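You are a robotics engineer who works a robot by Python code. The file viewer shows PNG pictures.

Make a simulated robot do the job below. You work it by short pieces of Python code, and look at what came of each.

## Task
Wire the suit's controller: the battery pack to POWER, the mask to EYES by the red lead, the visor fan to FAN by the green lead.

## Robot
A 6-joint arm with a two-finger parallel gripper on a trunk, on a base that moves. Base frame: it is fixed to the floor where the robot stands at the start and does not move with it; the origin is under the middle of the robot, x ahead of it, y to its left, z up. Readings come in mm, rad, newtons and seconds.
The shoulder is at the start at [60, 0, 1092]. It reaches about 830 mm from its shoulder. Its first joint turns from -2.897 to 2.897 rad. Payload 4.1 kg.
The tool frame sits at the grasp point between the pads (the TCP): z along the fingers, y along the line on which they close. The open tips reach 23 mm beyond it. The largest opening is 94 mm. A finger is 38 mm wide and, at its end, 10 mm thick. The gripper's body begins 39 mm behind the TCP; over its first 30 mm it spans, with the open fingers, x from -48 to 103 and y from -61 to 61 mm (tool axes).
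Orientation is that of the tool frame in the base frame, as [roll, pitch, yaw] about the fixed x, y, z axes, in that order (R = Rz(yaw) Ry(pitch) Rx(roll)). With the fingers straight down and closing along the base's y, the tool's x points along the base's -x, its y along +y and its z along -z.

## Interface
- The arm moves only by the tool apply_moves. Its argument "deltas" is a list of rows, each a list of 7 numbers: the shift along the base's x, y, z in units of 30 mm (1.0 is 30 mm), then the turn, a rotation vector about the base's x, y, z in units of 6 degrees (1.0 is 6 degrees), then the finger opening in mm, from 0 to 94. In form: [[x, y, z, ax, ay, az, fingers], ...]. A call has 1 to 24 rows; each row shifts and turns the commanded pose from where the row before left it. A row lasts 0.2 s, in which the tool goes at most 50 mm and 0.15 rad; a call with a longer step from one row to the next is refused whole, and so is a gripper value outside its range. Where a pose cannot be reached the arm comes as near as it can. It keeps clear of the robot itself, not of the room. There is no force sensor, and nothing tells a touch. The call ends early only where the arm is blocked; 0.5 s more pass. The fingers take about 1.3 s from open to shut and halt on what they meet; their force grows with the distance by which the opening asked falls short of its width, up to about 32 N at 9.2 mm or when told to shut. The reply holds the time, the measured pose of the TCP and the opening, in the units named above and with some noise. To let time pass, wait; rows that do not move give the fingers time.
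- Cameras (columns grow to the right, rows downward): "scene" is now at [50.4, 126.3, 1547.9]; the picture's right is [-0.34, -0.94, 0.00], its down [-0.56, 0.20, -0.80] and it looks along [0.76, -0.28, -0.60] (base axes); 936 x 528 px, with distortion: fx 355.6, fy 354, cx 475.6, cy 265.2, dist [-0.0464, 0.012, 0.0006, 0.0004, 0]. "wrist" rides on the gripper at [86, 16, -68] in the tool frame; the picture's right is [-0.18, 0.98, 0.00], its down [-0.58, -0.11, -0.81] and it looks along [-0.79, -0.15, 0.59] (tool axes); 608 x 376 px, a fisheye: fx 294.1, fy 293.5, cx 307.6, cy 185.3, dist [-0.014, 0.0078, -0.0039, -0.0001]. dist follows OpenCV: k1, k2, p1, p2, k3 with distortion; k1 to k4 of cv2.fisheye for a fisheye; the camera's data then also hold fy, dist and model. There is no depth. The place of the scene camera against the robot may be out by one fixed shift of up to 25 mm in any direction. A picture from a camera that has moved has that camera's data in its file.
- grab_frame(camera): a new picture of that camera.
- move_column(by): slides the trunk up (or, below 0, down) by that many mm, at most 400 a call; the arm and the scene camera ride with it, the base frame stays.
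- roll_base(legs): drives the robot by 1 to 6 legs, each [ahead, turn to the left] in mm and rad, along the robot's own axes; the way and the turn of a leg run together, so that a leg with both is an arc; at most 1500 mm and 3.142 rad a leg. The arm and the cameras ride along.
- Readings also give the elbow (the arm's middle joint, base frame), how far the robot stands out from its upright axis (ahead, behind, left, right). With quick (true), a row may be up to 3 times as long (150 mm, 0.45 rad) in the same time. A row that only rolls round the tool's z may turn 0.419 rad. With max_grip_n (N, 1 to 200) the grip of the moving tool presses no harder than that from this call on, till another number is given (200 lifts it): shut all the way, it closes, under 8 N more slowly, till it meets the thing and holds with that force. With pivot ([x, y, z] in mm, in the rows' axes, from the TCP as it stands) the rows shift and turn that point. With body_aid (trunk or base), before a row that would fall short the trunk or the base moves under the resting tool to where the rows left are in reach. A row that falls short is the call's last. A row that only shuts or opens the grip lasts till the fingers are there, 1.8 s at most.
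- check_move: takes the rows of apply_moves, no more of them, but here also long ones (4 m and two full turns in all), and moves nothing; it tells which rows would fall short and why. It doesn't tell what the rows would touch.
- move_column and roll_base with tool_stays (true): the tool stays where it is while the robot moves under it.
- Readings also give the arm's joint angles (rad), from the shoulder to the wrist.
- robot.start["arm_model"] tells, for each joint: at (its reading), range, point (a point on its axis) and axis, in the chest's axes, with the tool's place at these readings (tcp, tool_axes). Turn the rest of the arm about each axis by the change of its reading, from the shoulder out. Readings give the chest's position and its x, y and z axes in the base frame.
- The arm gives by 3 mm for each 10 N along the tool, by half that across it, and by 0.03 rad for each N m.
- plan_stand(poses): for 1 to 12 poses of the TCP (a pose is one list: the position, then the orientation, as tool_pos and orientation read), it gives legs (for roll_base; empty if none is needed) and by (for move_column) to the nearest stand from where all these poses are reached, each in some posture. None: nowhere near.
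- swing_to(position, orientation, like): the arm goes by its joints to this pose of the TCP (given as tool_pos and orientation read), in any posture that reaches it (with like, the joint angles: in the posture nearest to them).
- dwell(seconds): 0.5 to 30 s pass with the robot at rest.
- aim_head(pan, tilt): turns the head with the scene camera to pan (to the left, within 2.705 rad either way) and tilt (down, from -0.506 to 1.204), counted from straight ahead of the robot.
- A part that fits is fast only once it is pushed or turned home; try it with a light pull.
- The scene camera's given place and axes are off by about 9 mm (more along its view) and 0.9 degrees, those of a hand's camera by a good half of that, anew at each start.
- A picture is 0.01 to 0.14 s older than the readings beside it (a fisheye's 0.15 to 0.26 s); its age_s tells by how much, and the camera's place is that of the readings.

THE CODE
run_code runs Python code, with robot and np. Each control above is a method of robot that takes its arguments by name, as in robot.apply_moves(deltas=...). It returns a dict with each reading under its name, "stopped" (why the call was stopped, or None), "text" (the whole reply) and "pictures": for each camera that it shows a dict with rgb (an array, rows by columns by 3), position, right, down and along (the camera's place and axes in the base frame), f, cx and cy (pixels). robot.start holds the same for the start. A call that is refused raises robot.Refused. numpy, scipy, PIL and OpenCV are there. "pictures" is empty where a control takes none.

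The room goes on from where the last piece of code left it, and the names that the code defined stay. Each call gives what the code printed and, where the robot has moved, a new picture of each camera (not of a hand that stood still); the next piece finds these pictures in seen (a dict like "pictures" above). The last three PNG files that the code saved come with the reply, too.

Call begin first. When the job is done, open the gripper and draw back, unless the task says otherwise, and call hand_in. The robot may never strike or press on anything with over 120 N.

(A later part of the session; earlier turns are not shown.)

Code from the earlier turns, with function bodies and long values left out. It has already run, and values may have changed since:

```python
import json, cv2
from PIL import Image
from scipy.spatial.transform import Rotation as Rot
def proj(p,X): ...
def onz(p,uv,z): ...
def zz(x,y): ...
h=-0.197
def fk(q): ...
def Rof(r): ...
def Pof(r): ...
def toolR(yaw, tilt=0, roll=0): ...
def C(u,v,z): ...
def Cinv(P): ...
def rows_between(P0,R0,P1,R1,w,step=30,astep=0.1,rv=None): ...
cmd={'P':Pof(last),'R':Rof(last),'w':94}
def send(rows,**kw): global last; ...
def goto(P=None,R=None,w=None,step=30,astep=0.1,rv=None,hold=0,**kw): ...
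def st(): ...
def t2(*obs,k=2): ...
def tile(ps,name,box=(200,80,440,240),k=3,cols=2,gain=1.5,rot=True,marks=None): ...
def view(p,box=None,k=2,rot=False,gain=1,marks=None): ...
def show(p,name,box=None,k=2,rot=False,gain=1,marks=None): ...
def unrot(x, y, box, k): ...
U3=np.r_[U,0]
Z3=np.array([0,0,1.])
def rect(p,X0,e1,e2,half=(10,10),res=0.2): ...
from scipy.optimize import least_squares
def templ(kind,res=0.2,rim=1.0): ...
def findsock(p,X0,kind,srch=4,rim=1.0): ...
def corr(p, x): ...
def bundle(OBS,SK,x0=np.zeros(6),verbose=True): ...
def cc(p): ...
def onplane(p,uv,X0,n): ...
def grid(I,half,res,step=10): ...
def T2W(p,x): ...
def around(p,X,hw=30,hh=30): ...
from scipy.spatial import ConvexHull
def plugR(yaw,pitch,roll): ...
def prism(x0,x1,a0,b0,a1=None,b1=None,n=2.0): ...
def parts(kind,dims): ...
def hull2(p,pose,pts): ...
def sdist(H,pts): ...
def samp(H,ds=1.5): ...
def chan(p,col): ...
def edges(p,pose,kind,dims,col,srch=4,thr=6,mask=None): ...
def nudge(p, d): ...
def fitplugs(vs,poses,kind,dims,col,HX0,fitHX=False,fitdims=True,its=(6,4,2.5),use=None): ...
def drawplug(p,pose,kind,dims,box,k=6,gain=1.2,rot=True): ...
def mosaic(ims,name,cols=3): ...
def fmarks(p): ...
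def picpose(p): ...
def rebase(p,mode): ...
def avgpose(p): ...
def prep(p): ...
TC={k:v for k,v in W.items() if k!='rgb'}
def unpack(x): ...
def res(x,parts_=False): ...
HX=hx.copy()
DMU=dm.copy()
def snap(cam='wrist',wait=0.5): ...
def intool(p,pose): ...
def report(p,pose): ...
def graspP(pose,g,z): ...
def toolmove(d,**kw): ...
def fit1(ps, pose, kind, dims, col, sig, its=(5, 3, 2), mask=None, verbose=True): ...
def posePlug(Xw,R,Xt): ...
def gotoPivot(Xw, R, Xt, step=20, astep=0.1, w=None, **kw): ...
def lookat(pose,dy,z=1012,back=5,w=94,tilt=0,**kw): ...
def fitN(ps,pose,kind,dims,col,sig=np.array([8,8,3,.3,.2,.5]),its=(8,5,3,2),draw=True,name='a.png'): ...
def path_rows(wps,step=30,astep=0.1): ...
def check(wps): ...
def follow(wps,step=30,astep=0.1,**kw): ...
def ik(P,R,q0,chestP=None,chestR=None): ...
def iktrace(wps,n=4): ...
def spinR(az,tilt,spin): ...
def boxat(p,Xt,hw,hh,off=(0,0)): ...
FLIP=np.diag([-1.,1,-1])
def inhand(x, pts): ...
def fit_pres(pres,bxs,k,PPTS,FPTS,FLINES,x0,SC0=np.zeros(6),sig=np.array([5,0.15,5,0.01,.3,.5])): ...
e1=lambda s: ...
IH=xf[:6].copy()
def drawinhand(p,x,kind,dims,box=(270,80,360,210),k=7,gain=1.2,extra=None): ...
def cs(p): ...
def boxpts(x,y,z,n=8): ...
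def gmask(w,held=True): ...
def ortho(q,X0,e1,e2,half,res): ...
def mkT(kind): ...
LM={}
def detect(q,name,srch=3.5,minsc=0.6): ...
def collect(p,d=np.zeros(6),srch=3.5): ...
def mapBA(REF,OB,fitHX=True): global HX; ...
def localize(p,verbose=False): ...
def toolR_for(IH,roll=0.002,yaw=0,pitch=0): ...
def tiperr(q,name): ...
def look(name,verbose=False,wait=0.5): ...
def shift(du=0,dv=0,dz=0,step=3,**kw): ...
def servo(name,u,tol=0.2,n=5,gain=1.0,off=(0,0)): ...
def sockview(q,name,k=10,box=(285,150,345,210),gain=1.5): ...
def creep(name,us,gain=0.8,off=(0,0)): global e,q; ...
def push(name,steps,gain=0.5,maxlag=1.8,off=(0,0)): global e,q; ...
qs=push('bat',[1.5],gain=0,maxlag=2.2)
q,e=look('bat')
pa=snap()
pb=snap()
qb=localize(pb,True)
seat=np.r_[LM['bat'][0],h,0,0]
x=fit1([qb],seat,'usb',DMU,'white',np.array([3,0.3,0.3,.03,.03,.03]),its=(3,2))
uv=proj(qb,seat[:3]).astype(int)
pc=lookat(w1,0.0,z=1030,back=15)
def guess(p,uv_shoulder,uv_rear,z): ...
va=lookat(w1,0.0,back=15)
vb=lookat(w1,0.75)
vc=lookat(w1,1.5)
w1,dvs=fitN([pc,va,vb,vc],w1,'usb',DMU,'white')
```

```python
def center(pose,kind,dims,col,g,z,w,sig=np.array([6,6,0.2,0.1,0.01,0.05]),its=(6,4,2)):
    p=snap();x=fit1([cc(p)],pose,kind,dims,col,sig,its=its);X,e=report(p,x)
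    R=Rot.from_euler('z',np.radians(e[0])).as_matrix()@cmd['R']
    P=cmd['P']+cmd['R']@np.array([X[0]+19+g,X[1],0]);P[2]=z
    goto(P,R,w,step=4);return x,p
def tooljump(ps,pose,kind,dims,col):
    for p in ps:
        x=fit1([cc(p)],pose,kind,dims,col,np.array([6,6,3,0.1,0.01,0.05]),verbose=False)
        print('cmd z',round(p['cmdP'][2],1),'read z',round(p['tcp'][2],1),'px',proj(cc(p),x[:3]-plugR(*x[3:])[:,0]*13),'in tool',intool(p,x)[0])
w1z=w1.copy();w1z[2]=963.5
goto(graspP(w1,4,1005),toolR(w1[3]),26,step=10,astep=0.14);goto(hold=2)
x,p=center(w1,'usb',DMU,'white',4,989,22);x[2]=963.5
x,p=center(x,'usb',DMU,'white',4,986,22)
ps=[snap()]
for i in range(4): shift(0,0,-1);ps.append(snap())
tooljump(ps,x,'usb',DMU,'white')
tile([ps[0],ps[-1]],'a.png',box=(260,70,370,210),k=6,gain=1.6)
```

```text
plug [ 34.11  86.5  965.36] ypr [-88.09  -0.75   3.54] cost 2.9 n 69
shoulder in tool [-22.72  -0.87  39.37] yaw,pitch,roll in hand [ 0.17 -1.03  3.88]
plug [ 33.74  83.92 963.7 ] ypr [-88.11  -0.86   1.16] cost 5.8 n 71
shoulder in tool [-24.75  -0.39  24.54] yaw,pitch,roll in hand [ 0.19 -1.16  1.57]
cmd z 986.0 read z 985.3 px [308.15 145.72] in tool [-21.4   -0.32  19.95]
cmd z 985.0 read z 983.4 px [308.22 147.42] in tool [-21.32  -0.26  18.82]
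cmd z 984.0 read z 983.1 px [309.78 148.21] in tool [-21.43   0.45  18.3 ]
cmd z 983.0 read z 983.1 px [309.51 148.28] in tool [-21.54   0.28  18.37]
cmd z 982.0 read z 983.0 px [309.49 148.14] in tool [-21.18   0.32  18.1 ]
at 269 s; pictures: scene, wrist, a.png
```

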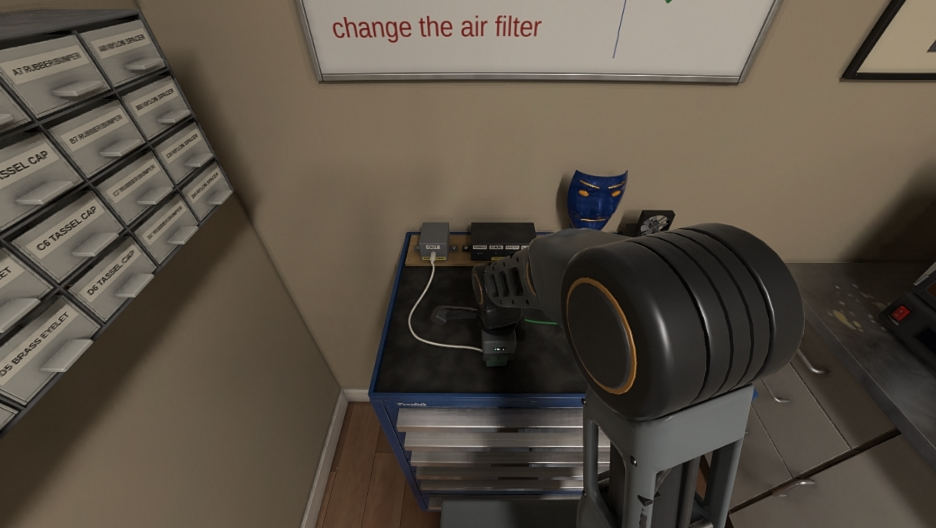

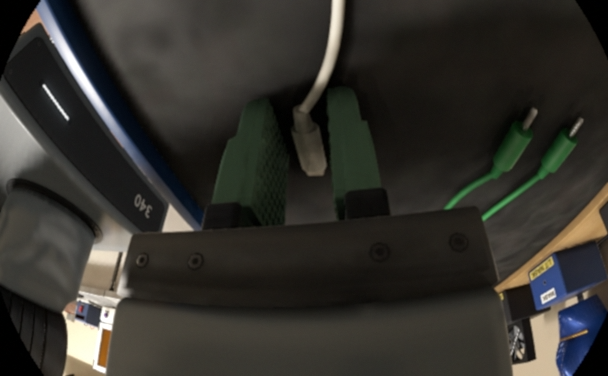

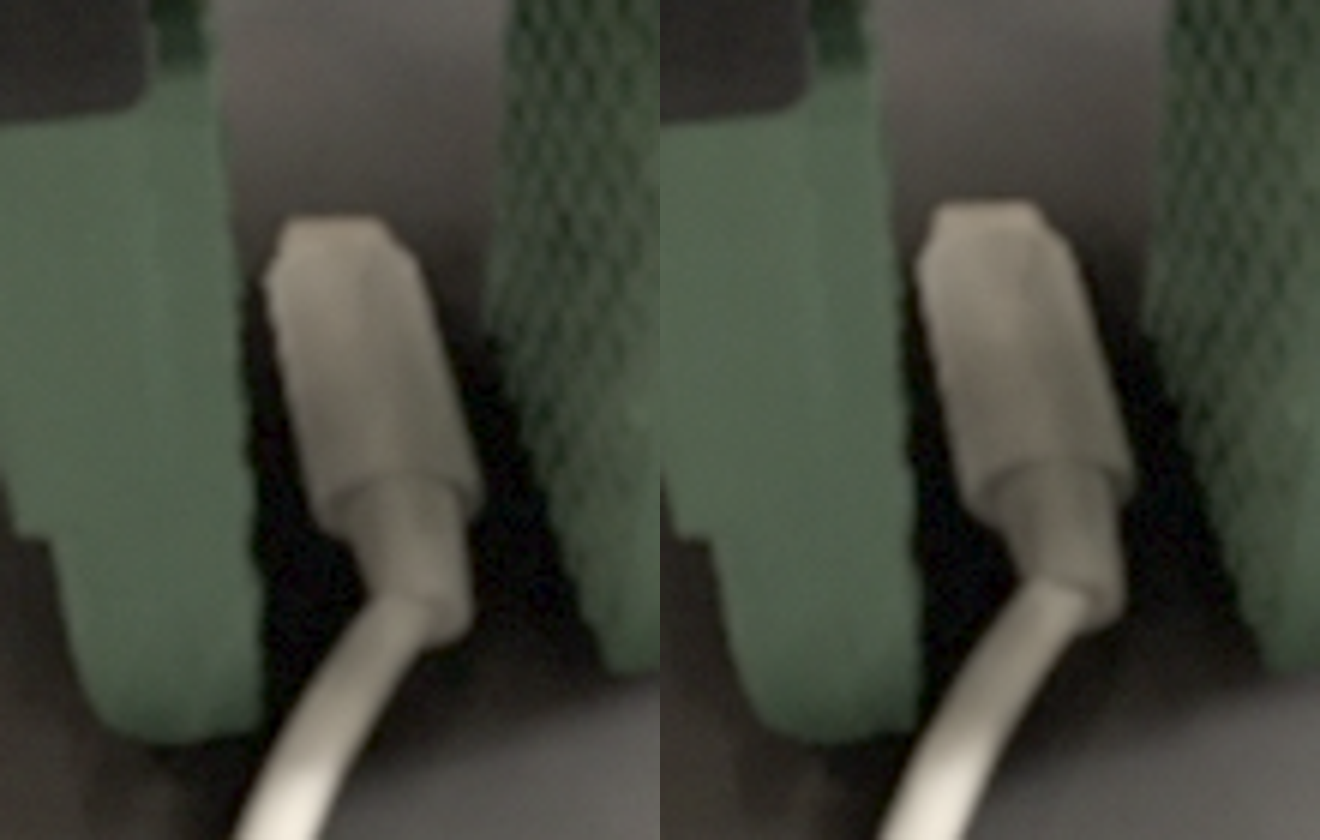

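```python
shift(0,0,2.2);pa=snap()
goto(w=0,hold=5,max_grip_n=15);pb=snap();st()
goto(hold=3,max_grip_n=200);shift(0,0,25,step=5);pc=snap();st()
tcam=lambda p:dict(corr(TC,HX),rgb=p['rgb'],w=p['w'])
def fit_inhand(p,x0,kind,dims,col,sig,its=(3,2),usemask=True):
    q=tcam(p);m=gmask(p['w'],False);pr=parts(kind,dims)[0];x=np.array(x0,float)
    topose=lambda y:np.r_[y[:3],Rot.from_matrix(FLIP@plugR(*y[3:6])).as_euler('ZYX')*[1,-1,1]]
    # keep away from the near finger's edge
    edge=lambda P:P[:,0]<proj(q,(19,p['w']/2,0))[0]-2.5
    for sr in its:
        E=edges(q,topose(x),kind,dims,col,sr,thr=3,mask=edge if usemask else None)
        so=least_squares(lambda y:np.r_[sdist(hull2(q,topose(y),pr),E)/0.6,(y-x0)/sig],x,x_scale=[1,1,1,.03,.03,.1],loss='soft_l1');x=so.x
    print('in hand',x[:3],np.degrees(x[3:]),'n',len(E),'cost',round(so.cost,1));return x
xa=fit_inhand(pa,np.array([-22.5,0.2,19.3,0,-0.01,0.09]),'usb',DMU,'white',np.array([3,2,.5,.05,.02,.05]),usemask=False)
mosaic([drawinhand(p,xa,'usb',DMU,k=6,gain=1.8) for p in (pa,pb,pc)],'a.png',3)
```

```text
t 272.4 cab [ 32.38 108.03 984.4 ] err [1.2 0.7 0.2] [-0.25  0.25 -0.05] w 10.6 q [-0.304, 0.251, 0.0, 2.155, -0.007, 0.74, 1.843]
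t 275.1 cab [  33.97  107.73 1008.3 ] err [ 2.7  0.1 -0.9] [-0.25  0.25 -0.16] w 10.6 q [-0.302, 0.199, 0.0, 2.135, -0.007, 0.813, 1.843]
in hand [-21.89   0.3   18.86] [-0.42 -1.61  3.23] n 67 cost 5.4
at 275 s; pictures: scene, wrist, a.png
```

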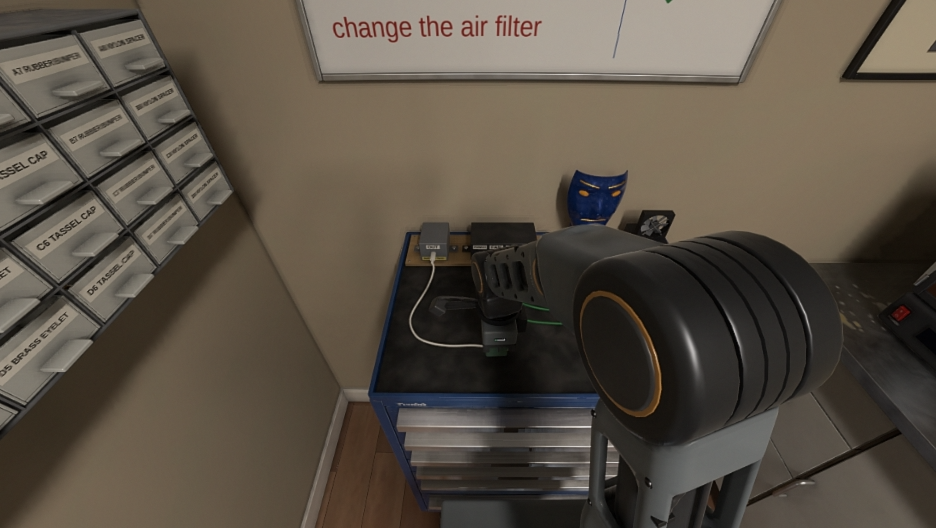

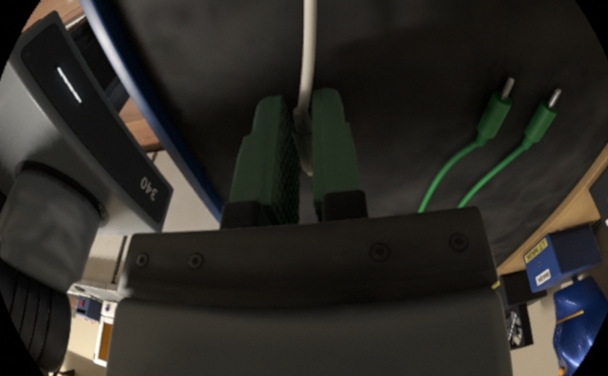

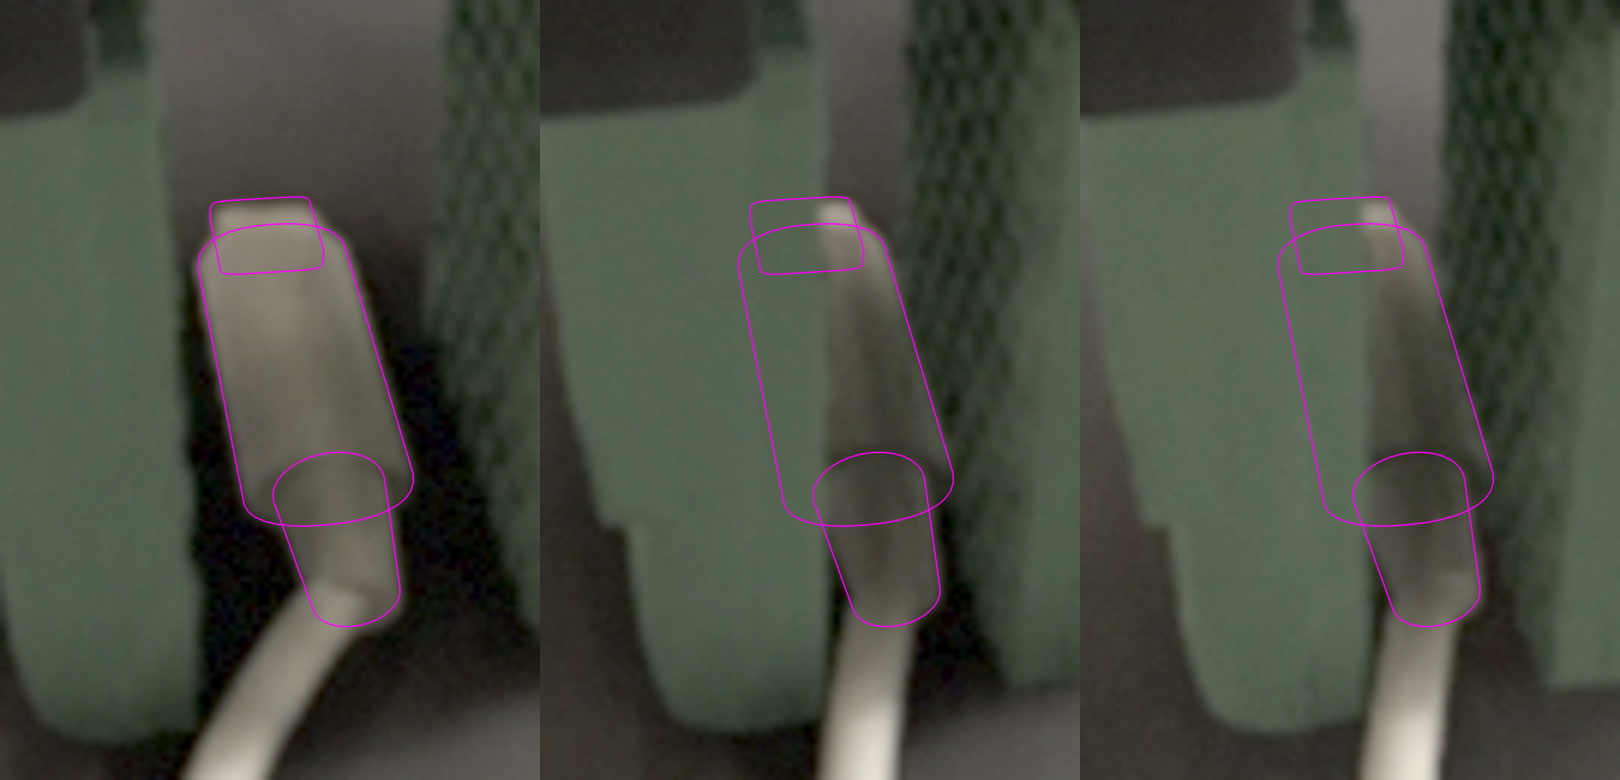

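```python
IH=np.array([-22.15,0,18.85,0,np.radians(-1.0),np.radians(4.0)]);TIPL=6.4
Rins=toolR_for(IH);XTIP=inhand(IH,(TIPL,0,0))
P=LM['POWER'][0]-U3*14-Rins@XTIP
wps=[(C(60,115,1045),toolR(h-1.1)),(C(130,135,1050),toolR(h-0.4)),(C(200,140,1040),toolR(h)),(P+Z3*8-U3*8,Rins),(P,Rins)]
print(check(wps));follow(wps,step=12,astep=0.08)
OFF=(0.2,0.45)
q,e=servo('POWER',-8,tol=0.3,n=3,off=OFF);q,e=look('POWER')
mosaic([sockview(q,'POWER',gain=2),view(q,(285,150,345,210),10,True,2)],'a.png',2)
Image.fromarray(drawinhand(q,IH,'usb',DMU,gain=1.8)).save('b.png')
```

```text
every row is in reach
['CHEST', 'EYES', 'Ybat', 'Lmask', 'Ymask', 'scL'] nudge [-0.06 -0.03 -0.04] [-0.31  0.23  0.65] sd [0.11 0.12 0.11] rms 0.11
tip u,v,z [-10.5    1.84   0.17] ypr [-0.06  0.16  0.11] n 6 rms 0.11 | cmd [ 247.7   137.59 1013.7 ] w 10.6
tip u,v,z [-8.55  0.89 -0.05] ypr [-0.05  0.15  0.11] n 5 rms 0.05 | cmd [ 250.2   135.96 1013.98] w 10.6
tip u,v,z [-8.54 -0.05  0.99] ypr [-0.04  0.21  0.11] n 7 rms 0.07 | cmd [ 250.75  135.27 1014.48] w 10.6
tip u,v,z [-7.55  0.15 -0.35] ypr [-0.05  0.12  0.12] n 5 rms 0.09 | cmd [ 251.29  135.52 1013.94] w 10.6
at 285 s; pictures: scene, wrist, a.png, b.png
```

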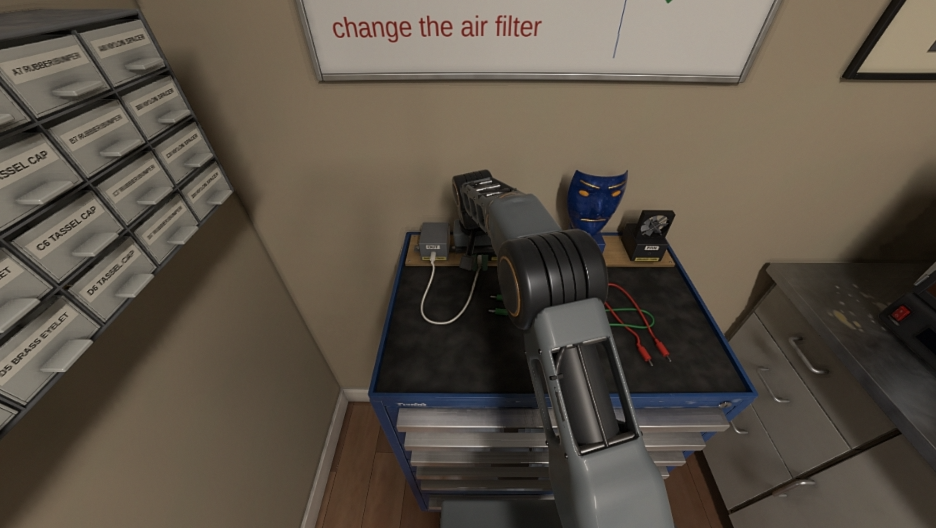

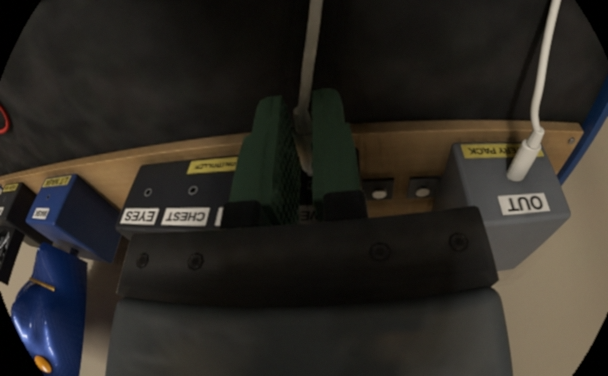

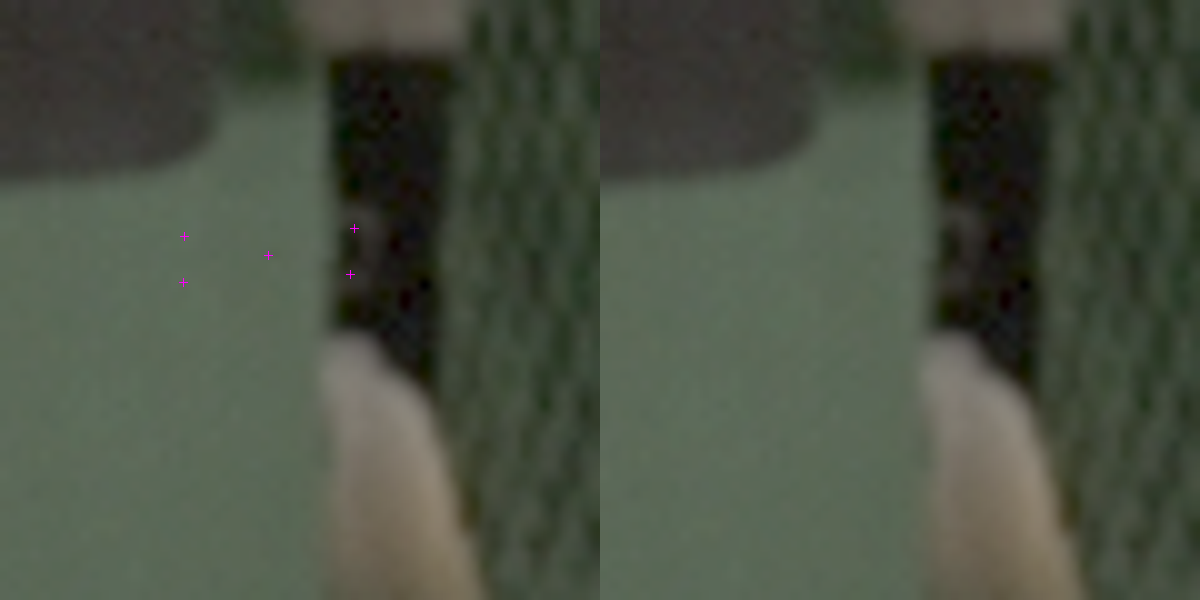

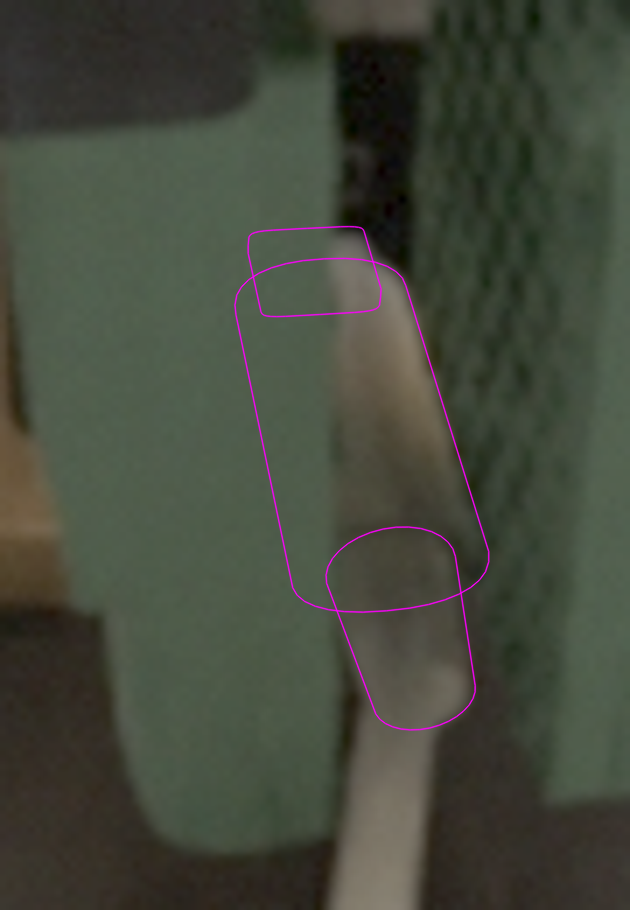

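```python
_mc={}
def gmask(w,held=True):
    key=(round(w*2),held)
    if key in _mc: return _mc[key]
    tc=corr(TC,HX);m=np.zeros((376,608),np.uint8)
    bs=[boxpts((-19,19),(s*(w/2),s*(w/2+11)),(-39,23.5)) for s in(1,-1)]+[boxpts((-19,19.5),(s*(w/2),s*(w/2+14)),(-39,4)) for s in(1,-1)]+[boxpts((-20,21),(s*(w/2+3),s*(w/2+14)),(-39,-27)) for s in(1,-1)]
    if w<16 and held: bs.append(boxpts((-27,15),(-6,6),(13,24)))
    for b in bs:
        uv=proj(tc,b);cv2.fillConvexPoly(m,np.round(uv[ConvexHull(uv).vertices]).astype(np.int32),1)
    cv2.fillPoly(m,[np.array([(131,234),(305,223),(479,205),(498,280),(501,295),(514,376),(104,376),(112,305),(117,295)],np.int32)],1)
    yy,xx=np.mgrid[:376,:608];m[np.hypot(xx-307.6,yy-185.3)>305]=1
    m=cv2.dilate(m,np.ones((3,3),np.uint8));_mc[key]=m;return m
SKIP={'bat','Ybat'}
def collect(p,d=np.zeros(6),srch=3.5):
    q=nudge(cc(p),d);o={}
    for k in LM:
        if k in SKIP: continue
        r=detect(q,k,srch)
        if r is not None: o[k]=r[0]
    return o
q,e=look('POWER',True)
qs=creep('POWER',[-5.5,-3.5,-1.8],gain=0.5,off=OFF)
mosaic([sockview(x,'POWER',gain=2) for x in qs],'a.png',3)
```

```text
['CHEST', 'EYES', 'LEYES', 'Lbat', 'Lmask', 'scL'] nudge [-0.07 -0.02 -0.02] [0.33 0.21 0.39] sd [0.08 0.12 0.09] rms 0.05
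tip u,v,z [-7.57  0.14 -0.21] ypr [-0.03  0.14  0.11] n 6 rms 0.05 | cmd [ 251.29  135.52 1013.94] w 10.6
tip u,v,z [-5.82  0.42  0.16] ypr [-0.07  0.17  0.09] n 7 rms 0.07 | cmd [ 253.36  135.55 1014.28] w 10.6
tip u,v,z [-4.23 -0.87  0.12] ypr [-0.07  0.21  0.09] n 7 rms 0.07 | cmd [ 255.68  135.44 1014.42] w 10.6
tip u,v,z [-2.32  0.36  0.75] ypr [-0.12  0.2   0.07] n 6 rms 0.06 | cmd [ 258.11  135.97 1014.59] w 10.7
at 288 s; pictures: scene, wrist, a.png
```

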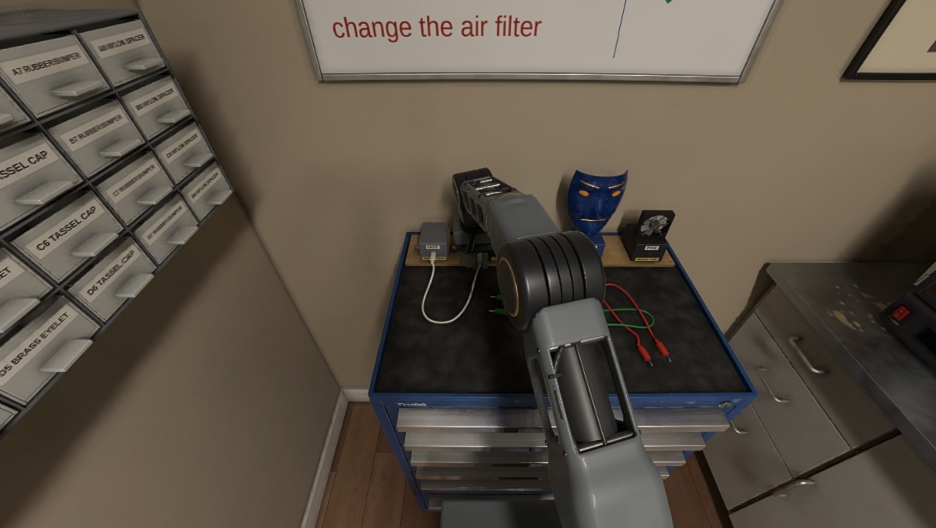

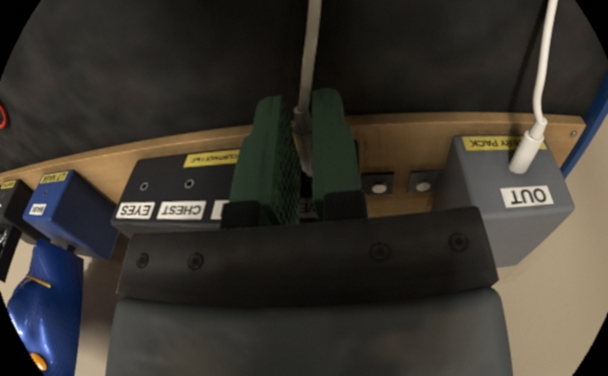

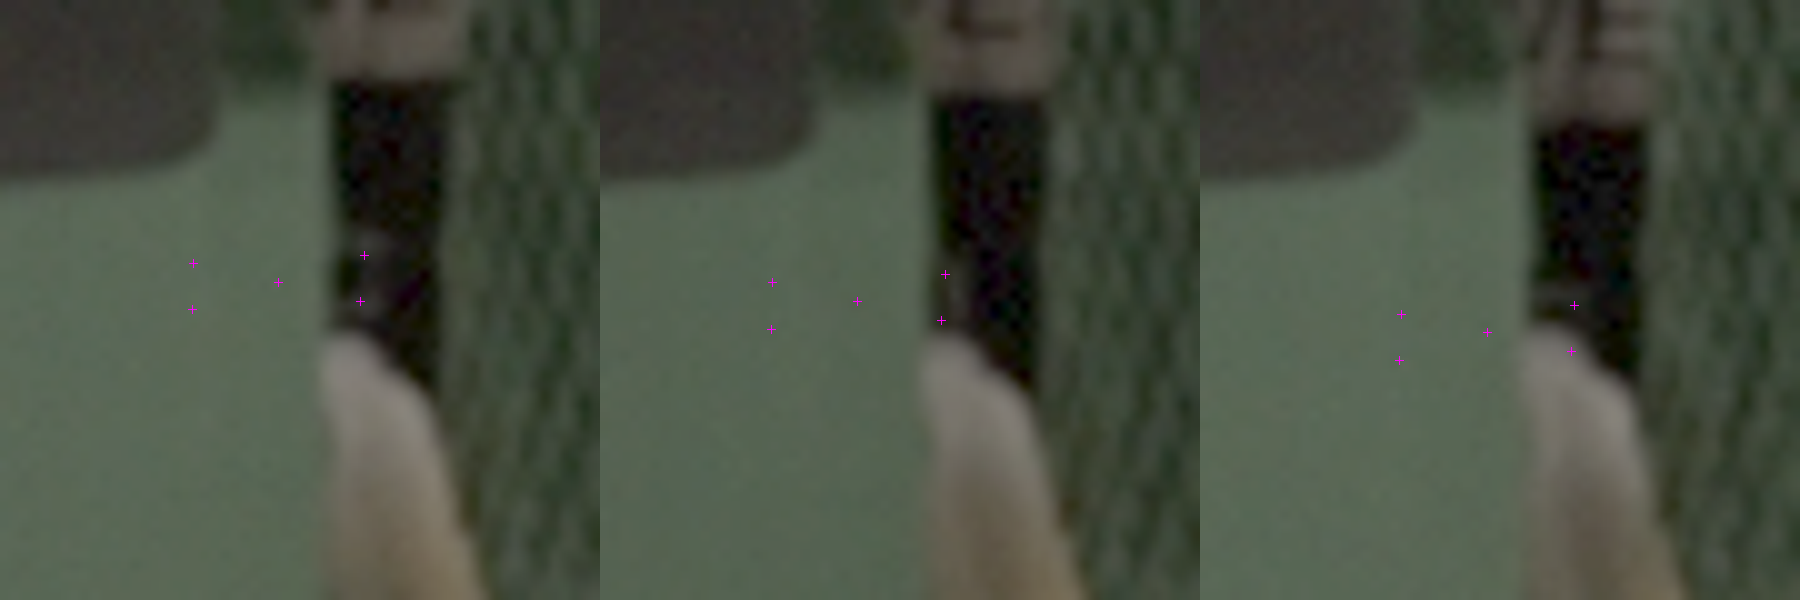

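```python
qs=[q]+push('POWER',[1.5,1.5,1.5],gain=0.4,off=OFF,maxlag=1.6)
mosaic([drawinhand(x,IH,'usb',DMU,k=5,gain=1.8) for x in qs],'a.png',4)
```

```text
tip u,v,z [-0.75  0.15  0.71] ypr [-0.01  0.19  0.11] n 6 rms 0.04 | cmd [ 259.61  135.91 1014.47] w 10.7
   lag -0.06
tip u,v,z [-0.23  0.16  0.73] ypr [-0.1   0.14  0.07] n 6 rms 0.05 | cmd [ 261.11  135.93 1014.36] w 10.7
   lag 0.91
tip u,v,z [-0.02  0.11  0.74] ypr [-0.1   0.07  0.07] n 6 rms 0.05 | cmd [ 262.61  135.94 1014.25] w 10.7
   lag 2.2
at 292 s; pictures: scene, wrist, a.png
```

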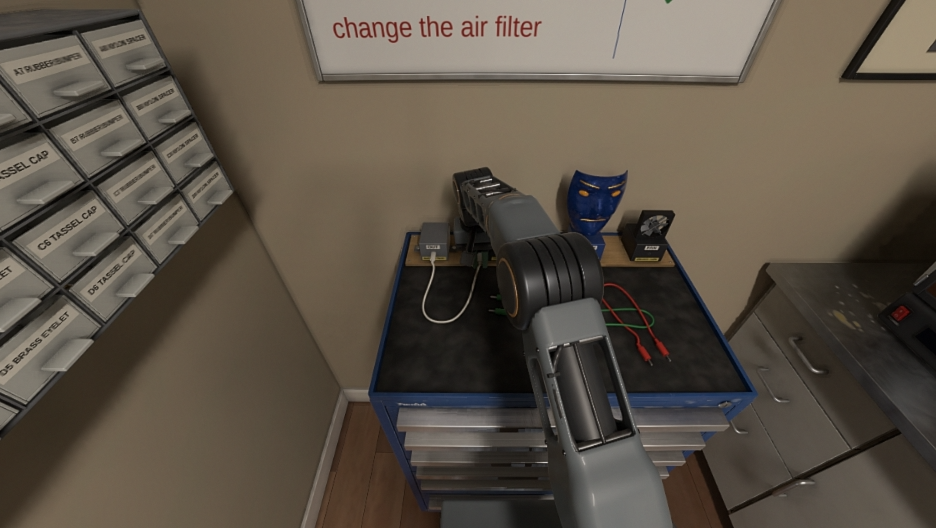

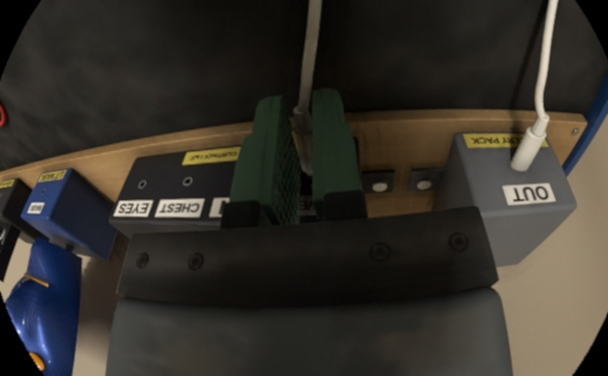

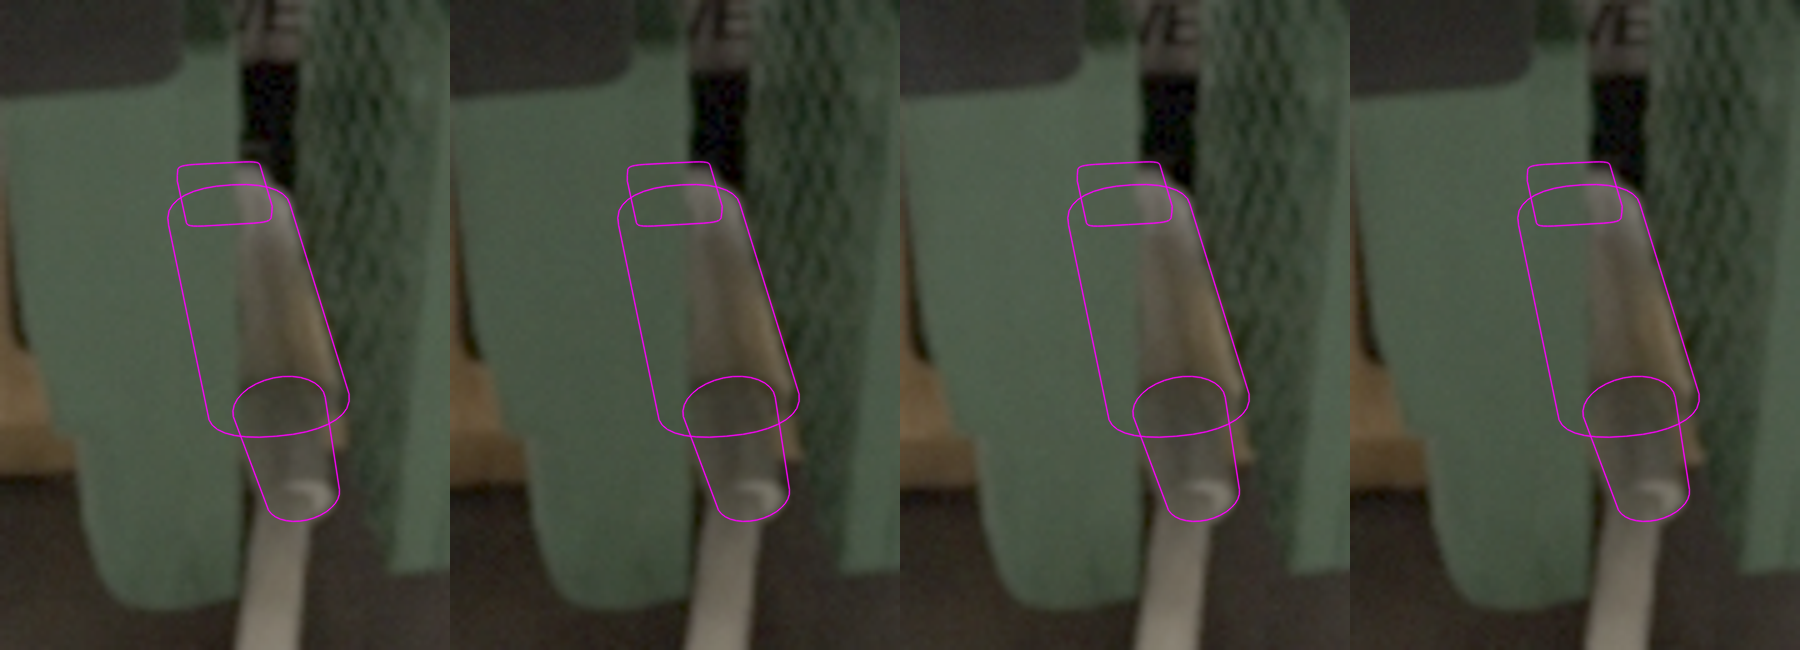

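```python
qs=[]
for d in [(0.8,0,0),(0,0,1.0),(0,0,-2.0),(0,0,1.0)]:
    shift(*d);q,e=look('POWER');qs.append(q)
mosaic([drawinhand(x,IH,'usb',DMU,k=5,gain=1.8) for x in qs],'a.png',4)
```

```text
tip u,v,z [ 0.76 -0.14  0.71] ypr [0.02 0.04 0.1 ] n 6 rms 0.04 | cmd [ 263.41  135.94 1014.25] w 10.7
tip u,v,z [ 0.77 -0.13  0.76] ypr [-0.07  0.02  0.08] n 6 rms 0.06 | cmd [ 263.41  135.94 1015.25] w 10.7
tip u,v,z [ 0.76 -0.09  0.72] ypr [-0.13  0.2   0.04] n 6 rms 0.03 | cmd [ 263.41  135.94 1013.25] w 10.7
tip u,v,z [ 0.78 -0.16  0.71] ypr [-0.09  0.11  0.06] n 6 rms 0.04 | cmd [ 263.41  135.94 1014.25] w 10.7
at 295 s; pictures: scene, wrist, a.png
```

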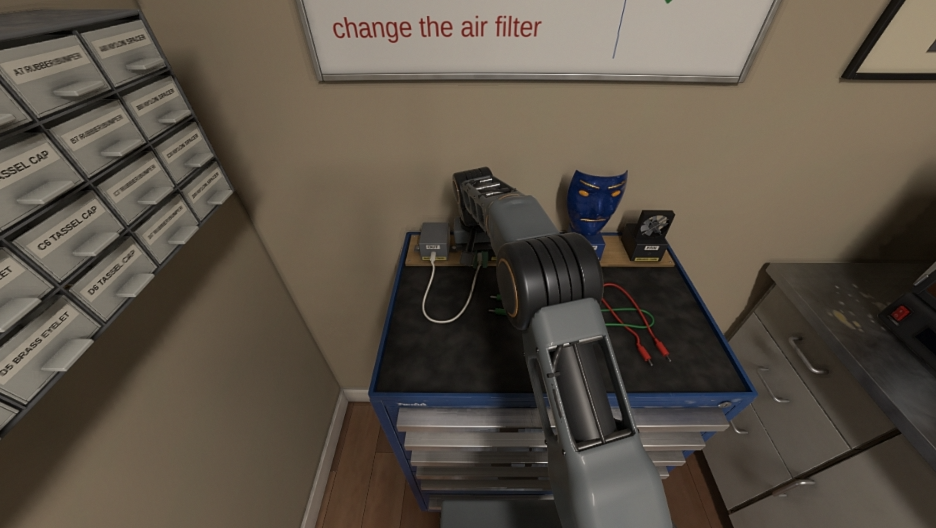

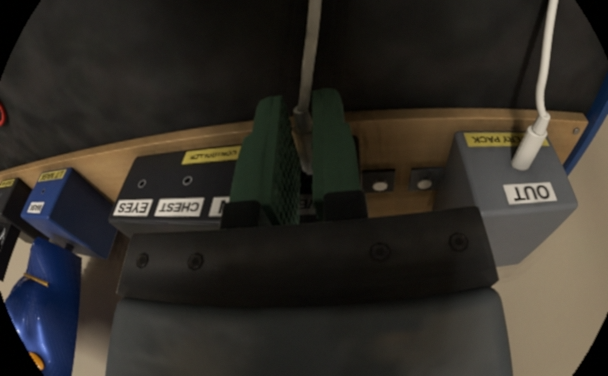

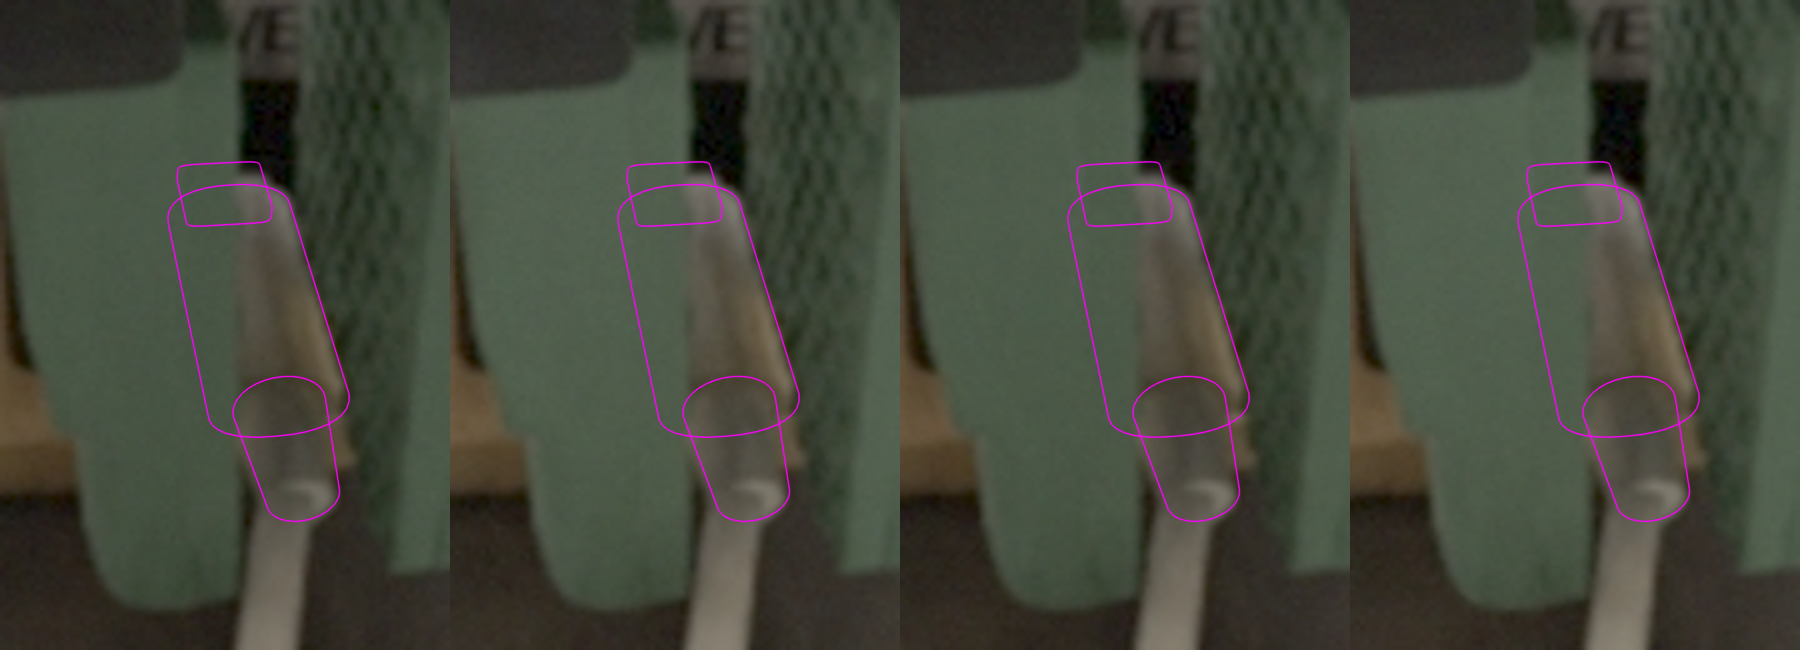

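```python
qs=push('POWER',[1.2,1.2,1.2,1.2,1.2,1.2],gain=0,maxlag=2.4)
mosaic([drawinhand(x,IH,'usb',DMU,k=4,gain=1.8) for x in qs],'a.png',3)
```

```text
tip u,v,z [ 1.36 -0.02  0.75] ypr [-0.12 -0.09  0.01] n 6 rms 0.04 | cmd [ 264.61  135.94 1014.25] w 10.7
   lag 0.61
tip u,v,z [1.51 0.01 0.76] ypr [-0.13 -0.19  0.  ] n 6 rms 0.06 | cmd [ 265.81  135.94 1014.25] w 10.7
   lag 1.67
tip u,v,z [1.96 0.08 0.77] ypr [-0.11 -0.32 -0.05] n 6 rms 0.04 | cmd [ 267.01  135.94 1014.25] w 10.7
   lag 2.41
at 298 s; pictures: scene, wrist, a.png
```

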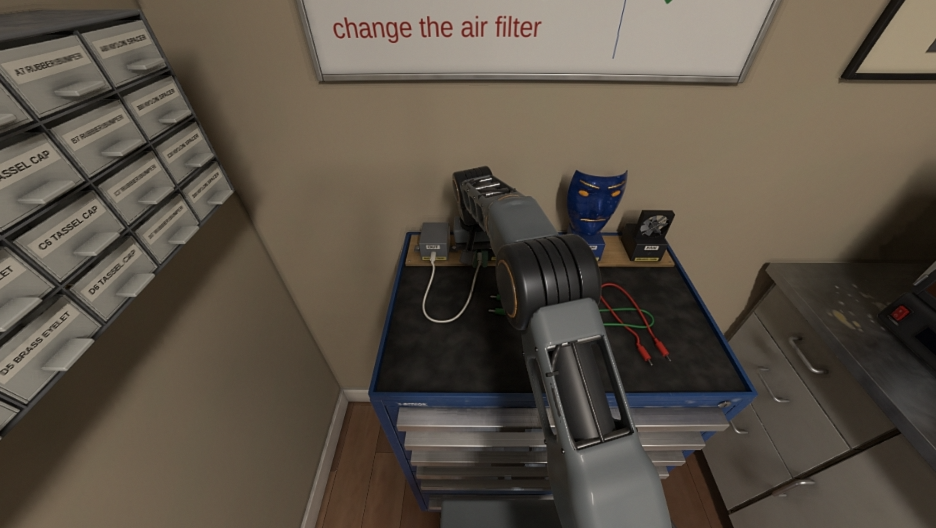

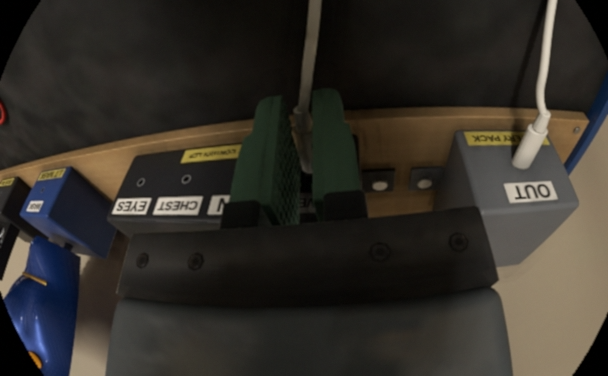

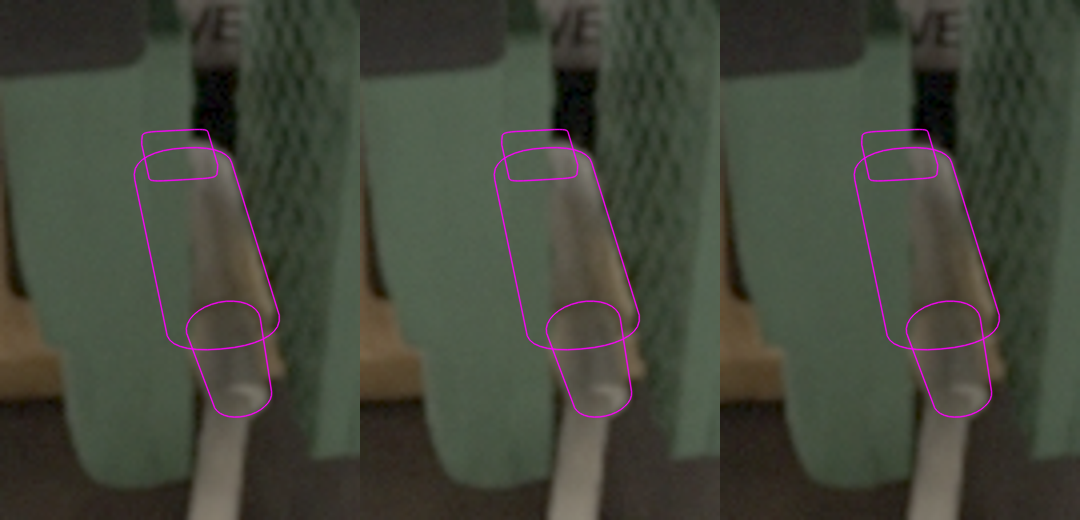

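```python
qs=push('POWER',[1.0,1.0],gain=0,maxlag=1.2)
mosaic([drawinhand(x,IH,'usb',DMU,k=5,gain=1.8) for x in qs],'a.png',2)
```

```text
tip u,v,z [3.75 0.19 0.83] ypr [-0.09 -0.32 -0.03] n 6 rms 0.05 | cmd [ 268.01  135.94 1014.25] w 10.7
   lag -0.78
tip u,v,z [4.72 0.19 0.83] ypr [-0.1  -0.34 -0.05] n 6 rms 0.04 | cmd [ 269.01  135.94 1014.25] w 10.7
   lag -0.76
at 299 s; pictures: scene, wrist, a.png
```

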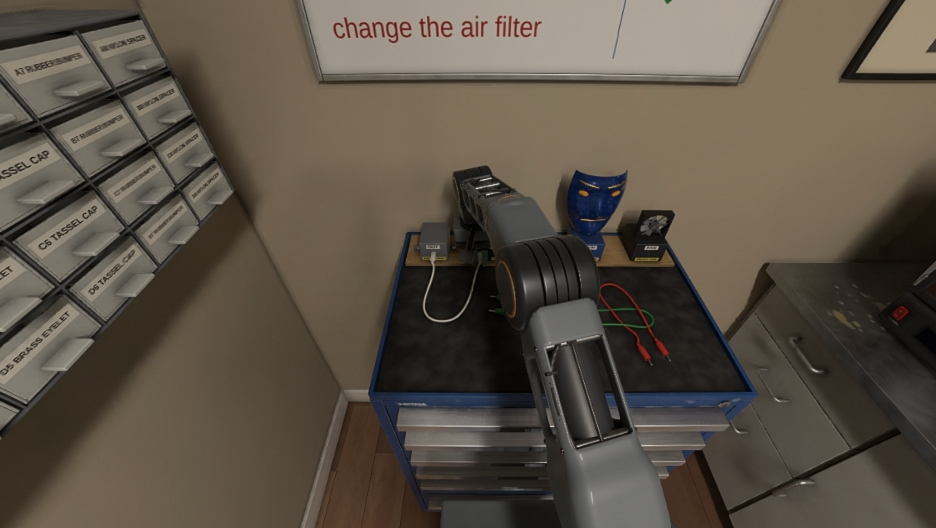

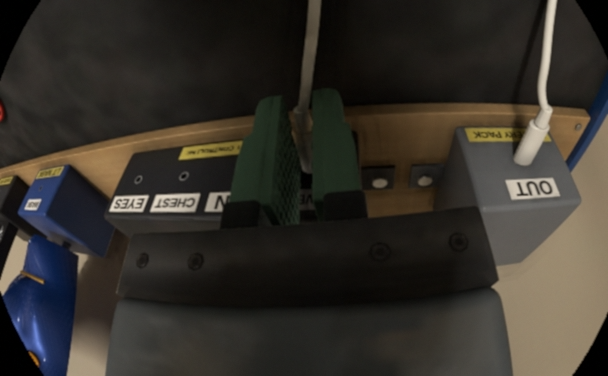

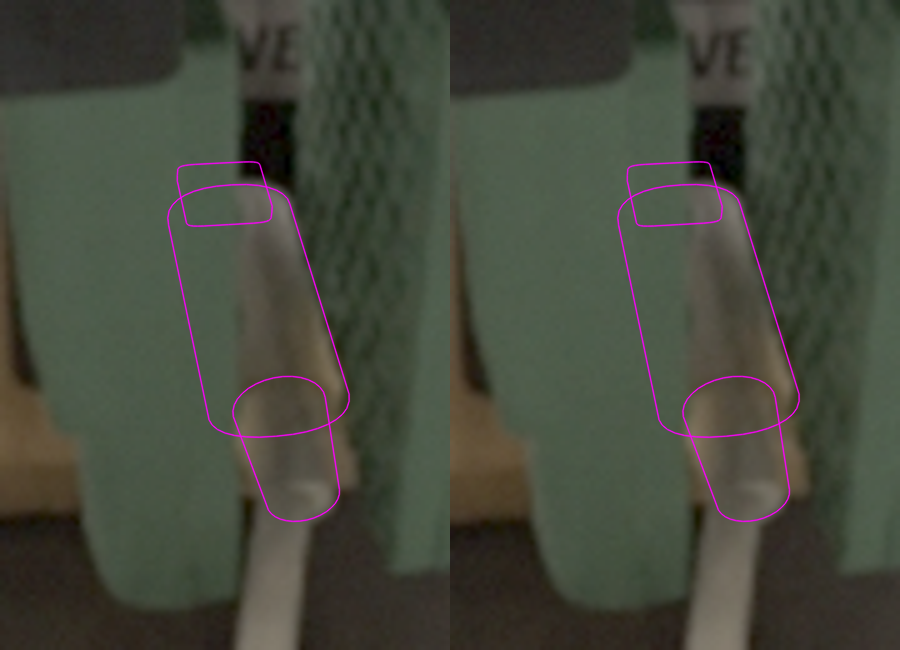

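```python
qs=push('POWER',[1.0,1.0,1.0,1.0],gain=0,maxlag=1.7)
mosaic([drawinhand(x,IH,'usb',DMU,k=4,gain=1.8) for x in qs],'a.png',4)
```

```text
tip u,v,z [5.24 0.2  0.83] ypr [-0.01 -0.32  0.01] n 6 rms 0.05 | cmd [ 270.01  135.94 1014.25] w 10.7
   lag 0.48
tip u,v,z [5.28 0.21 0.82] ypr [-0.1  -0.69 -0.06] n 6 rms 0.05 | cmd [ 271.01  135.94 1014.25] w 10.7
   lag 1.45
tip u,v,z [5.3  0.18 0.83] ypr [-0.02 -0.7  -0.01] n 6 rms 0.05 | cmd [ 272.01  135.94 1014.25] w 10.7
   lag 2.42
at 302 s; pictures: scene, wrist, a.png
```

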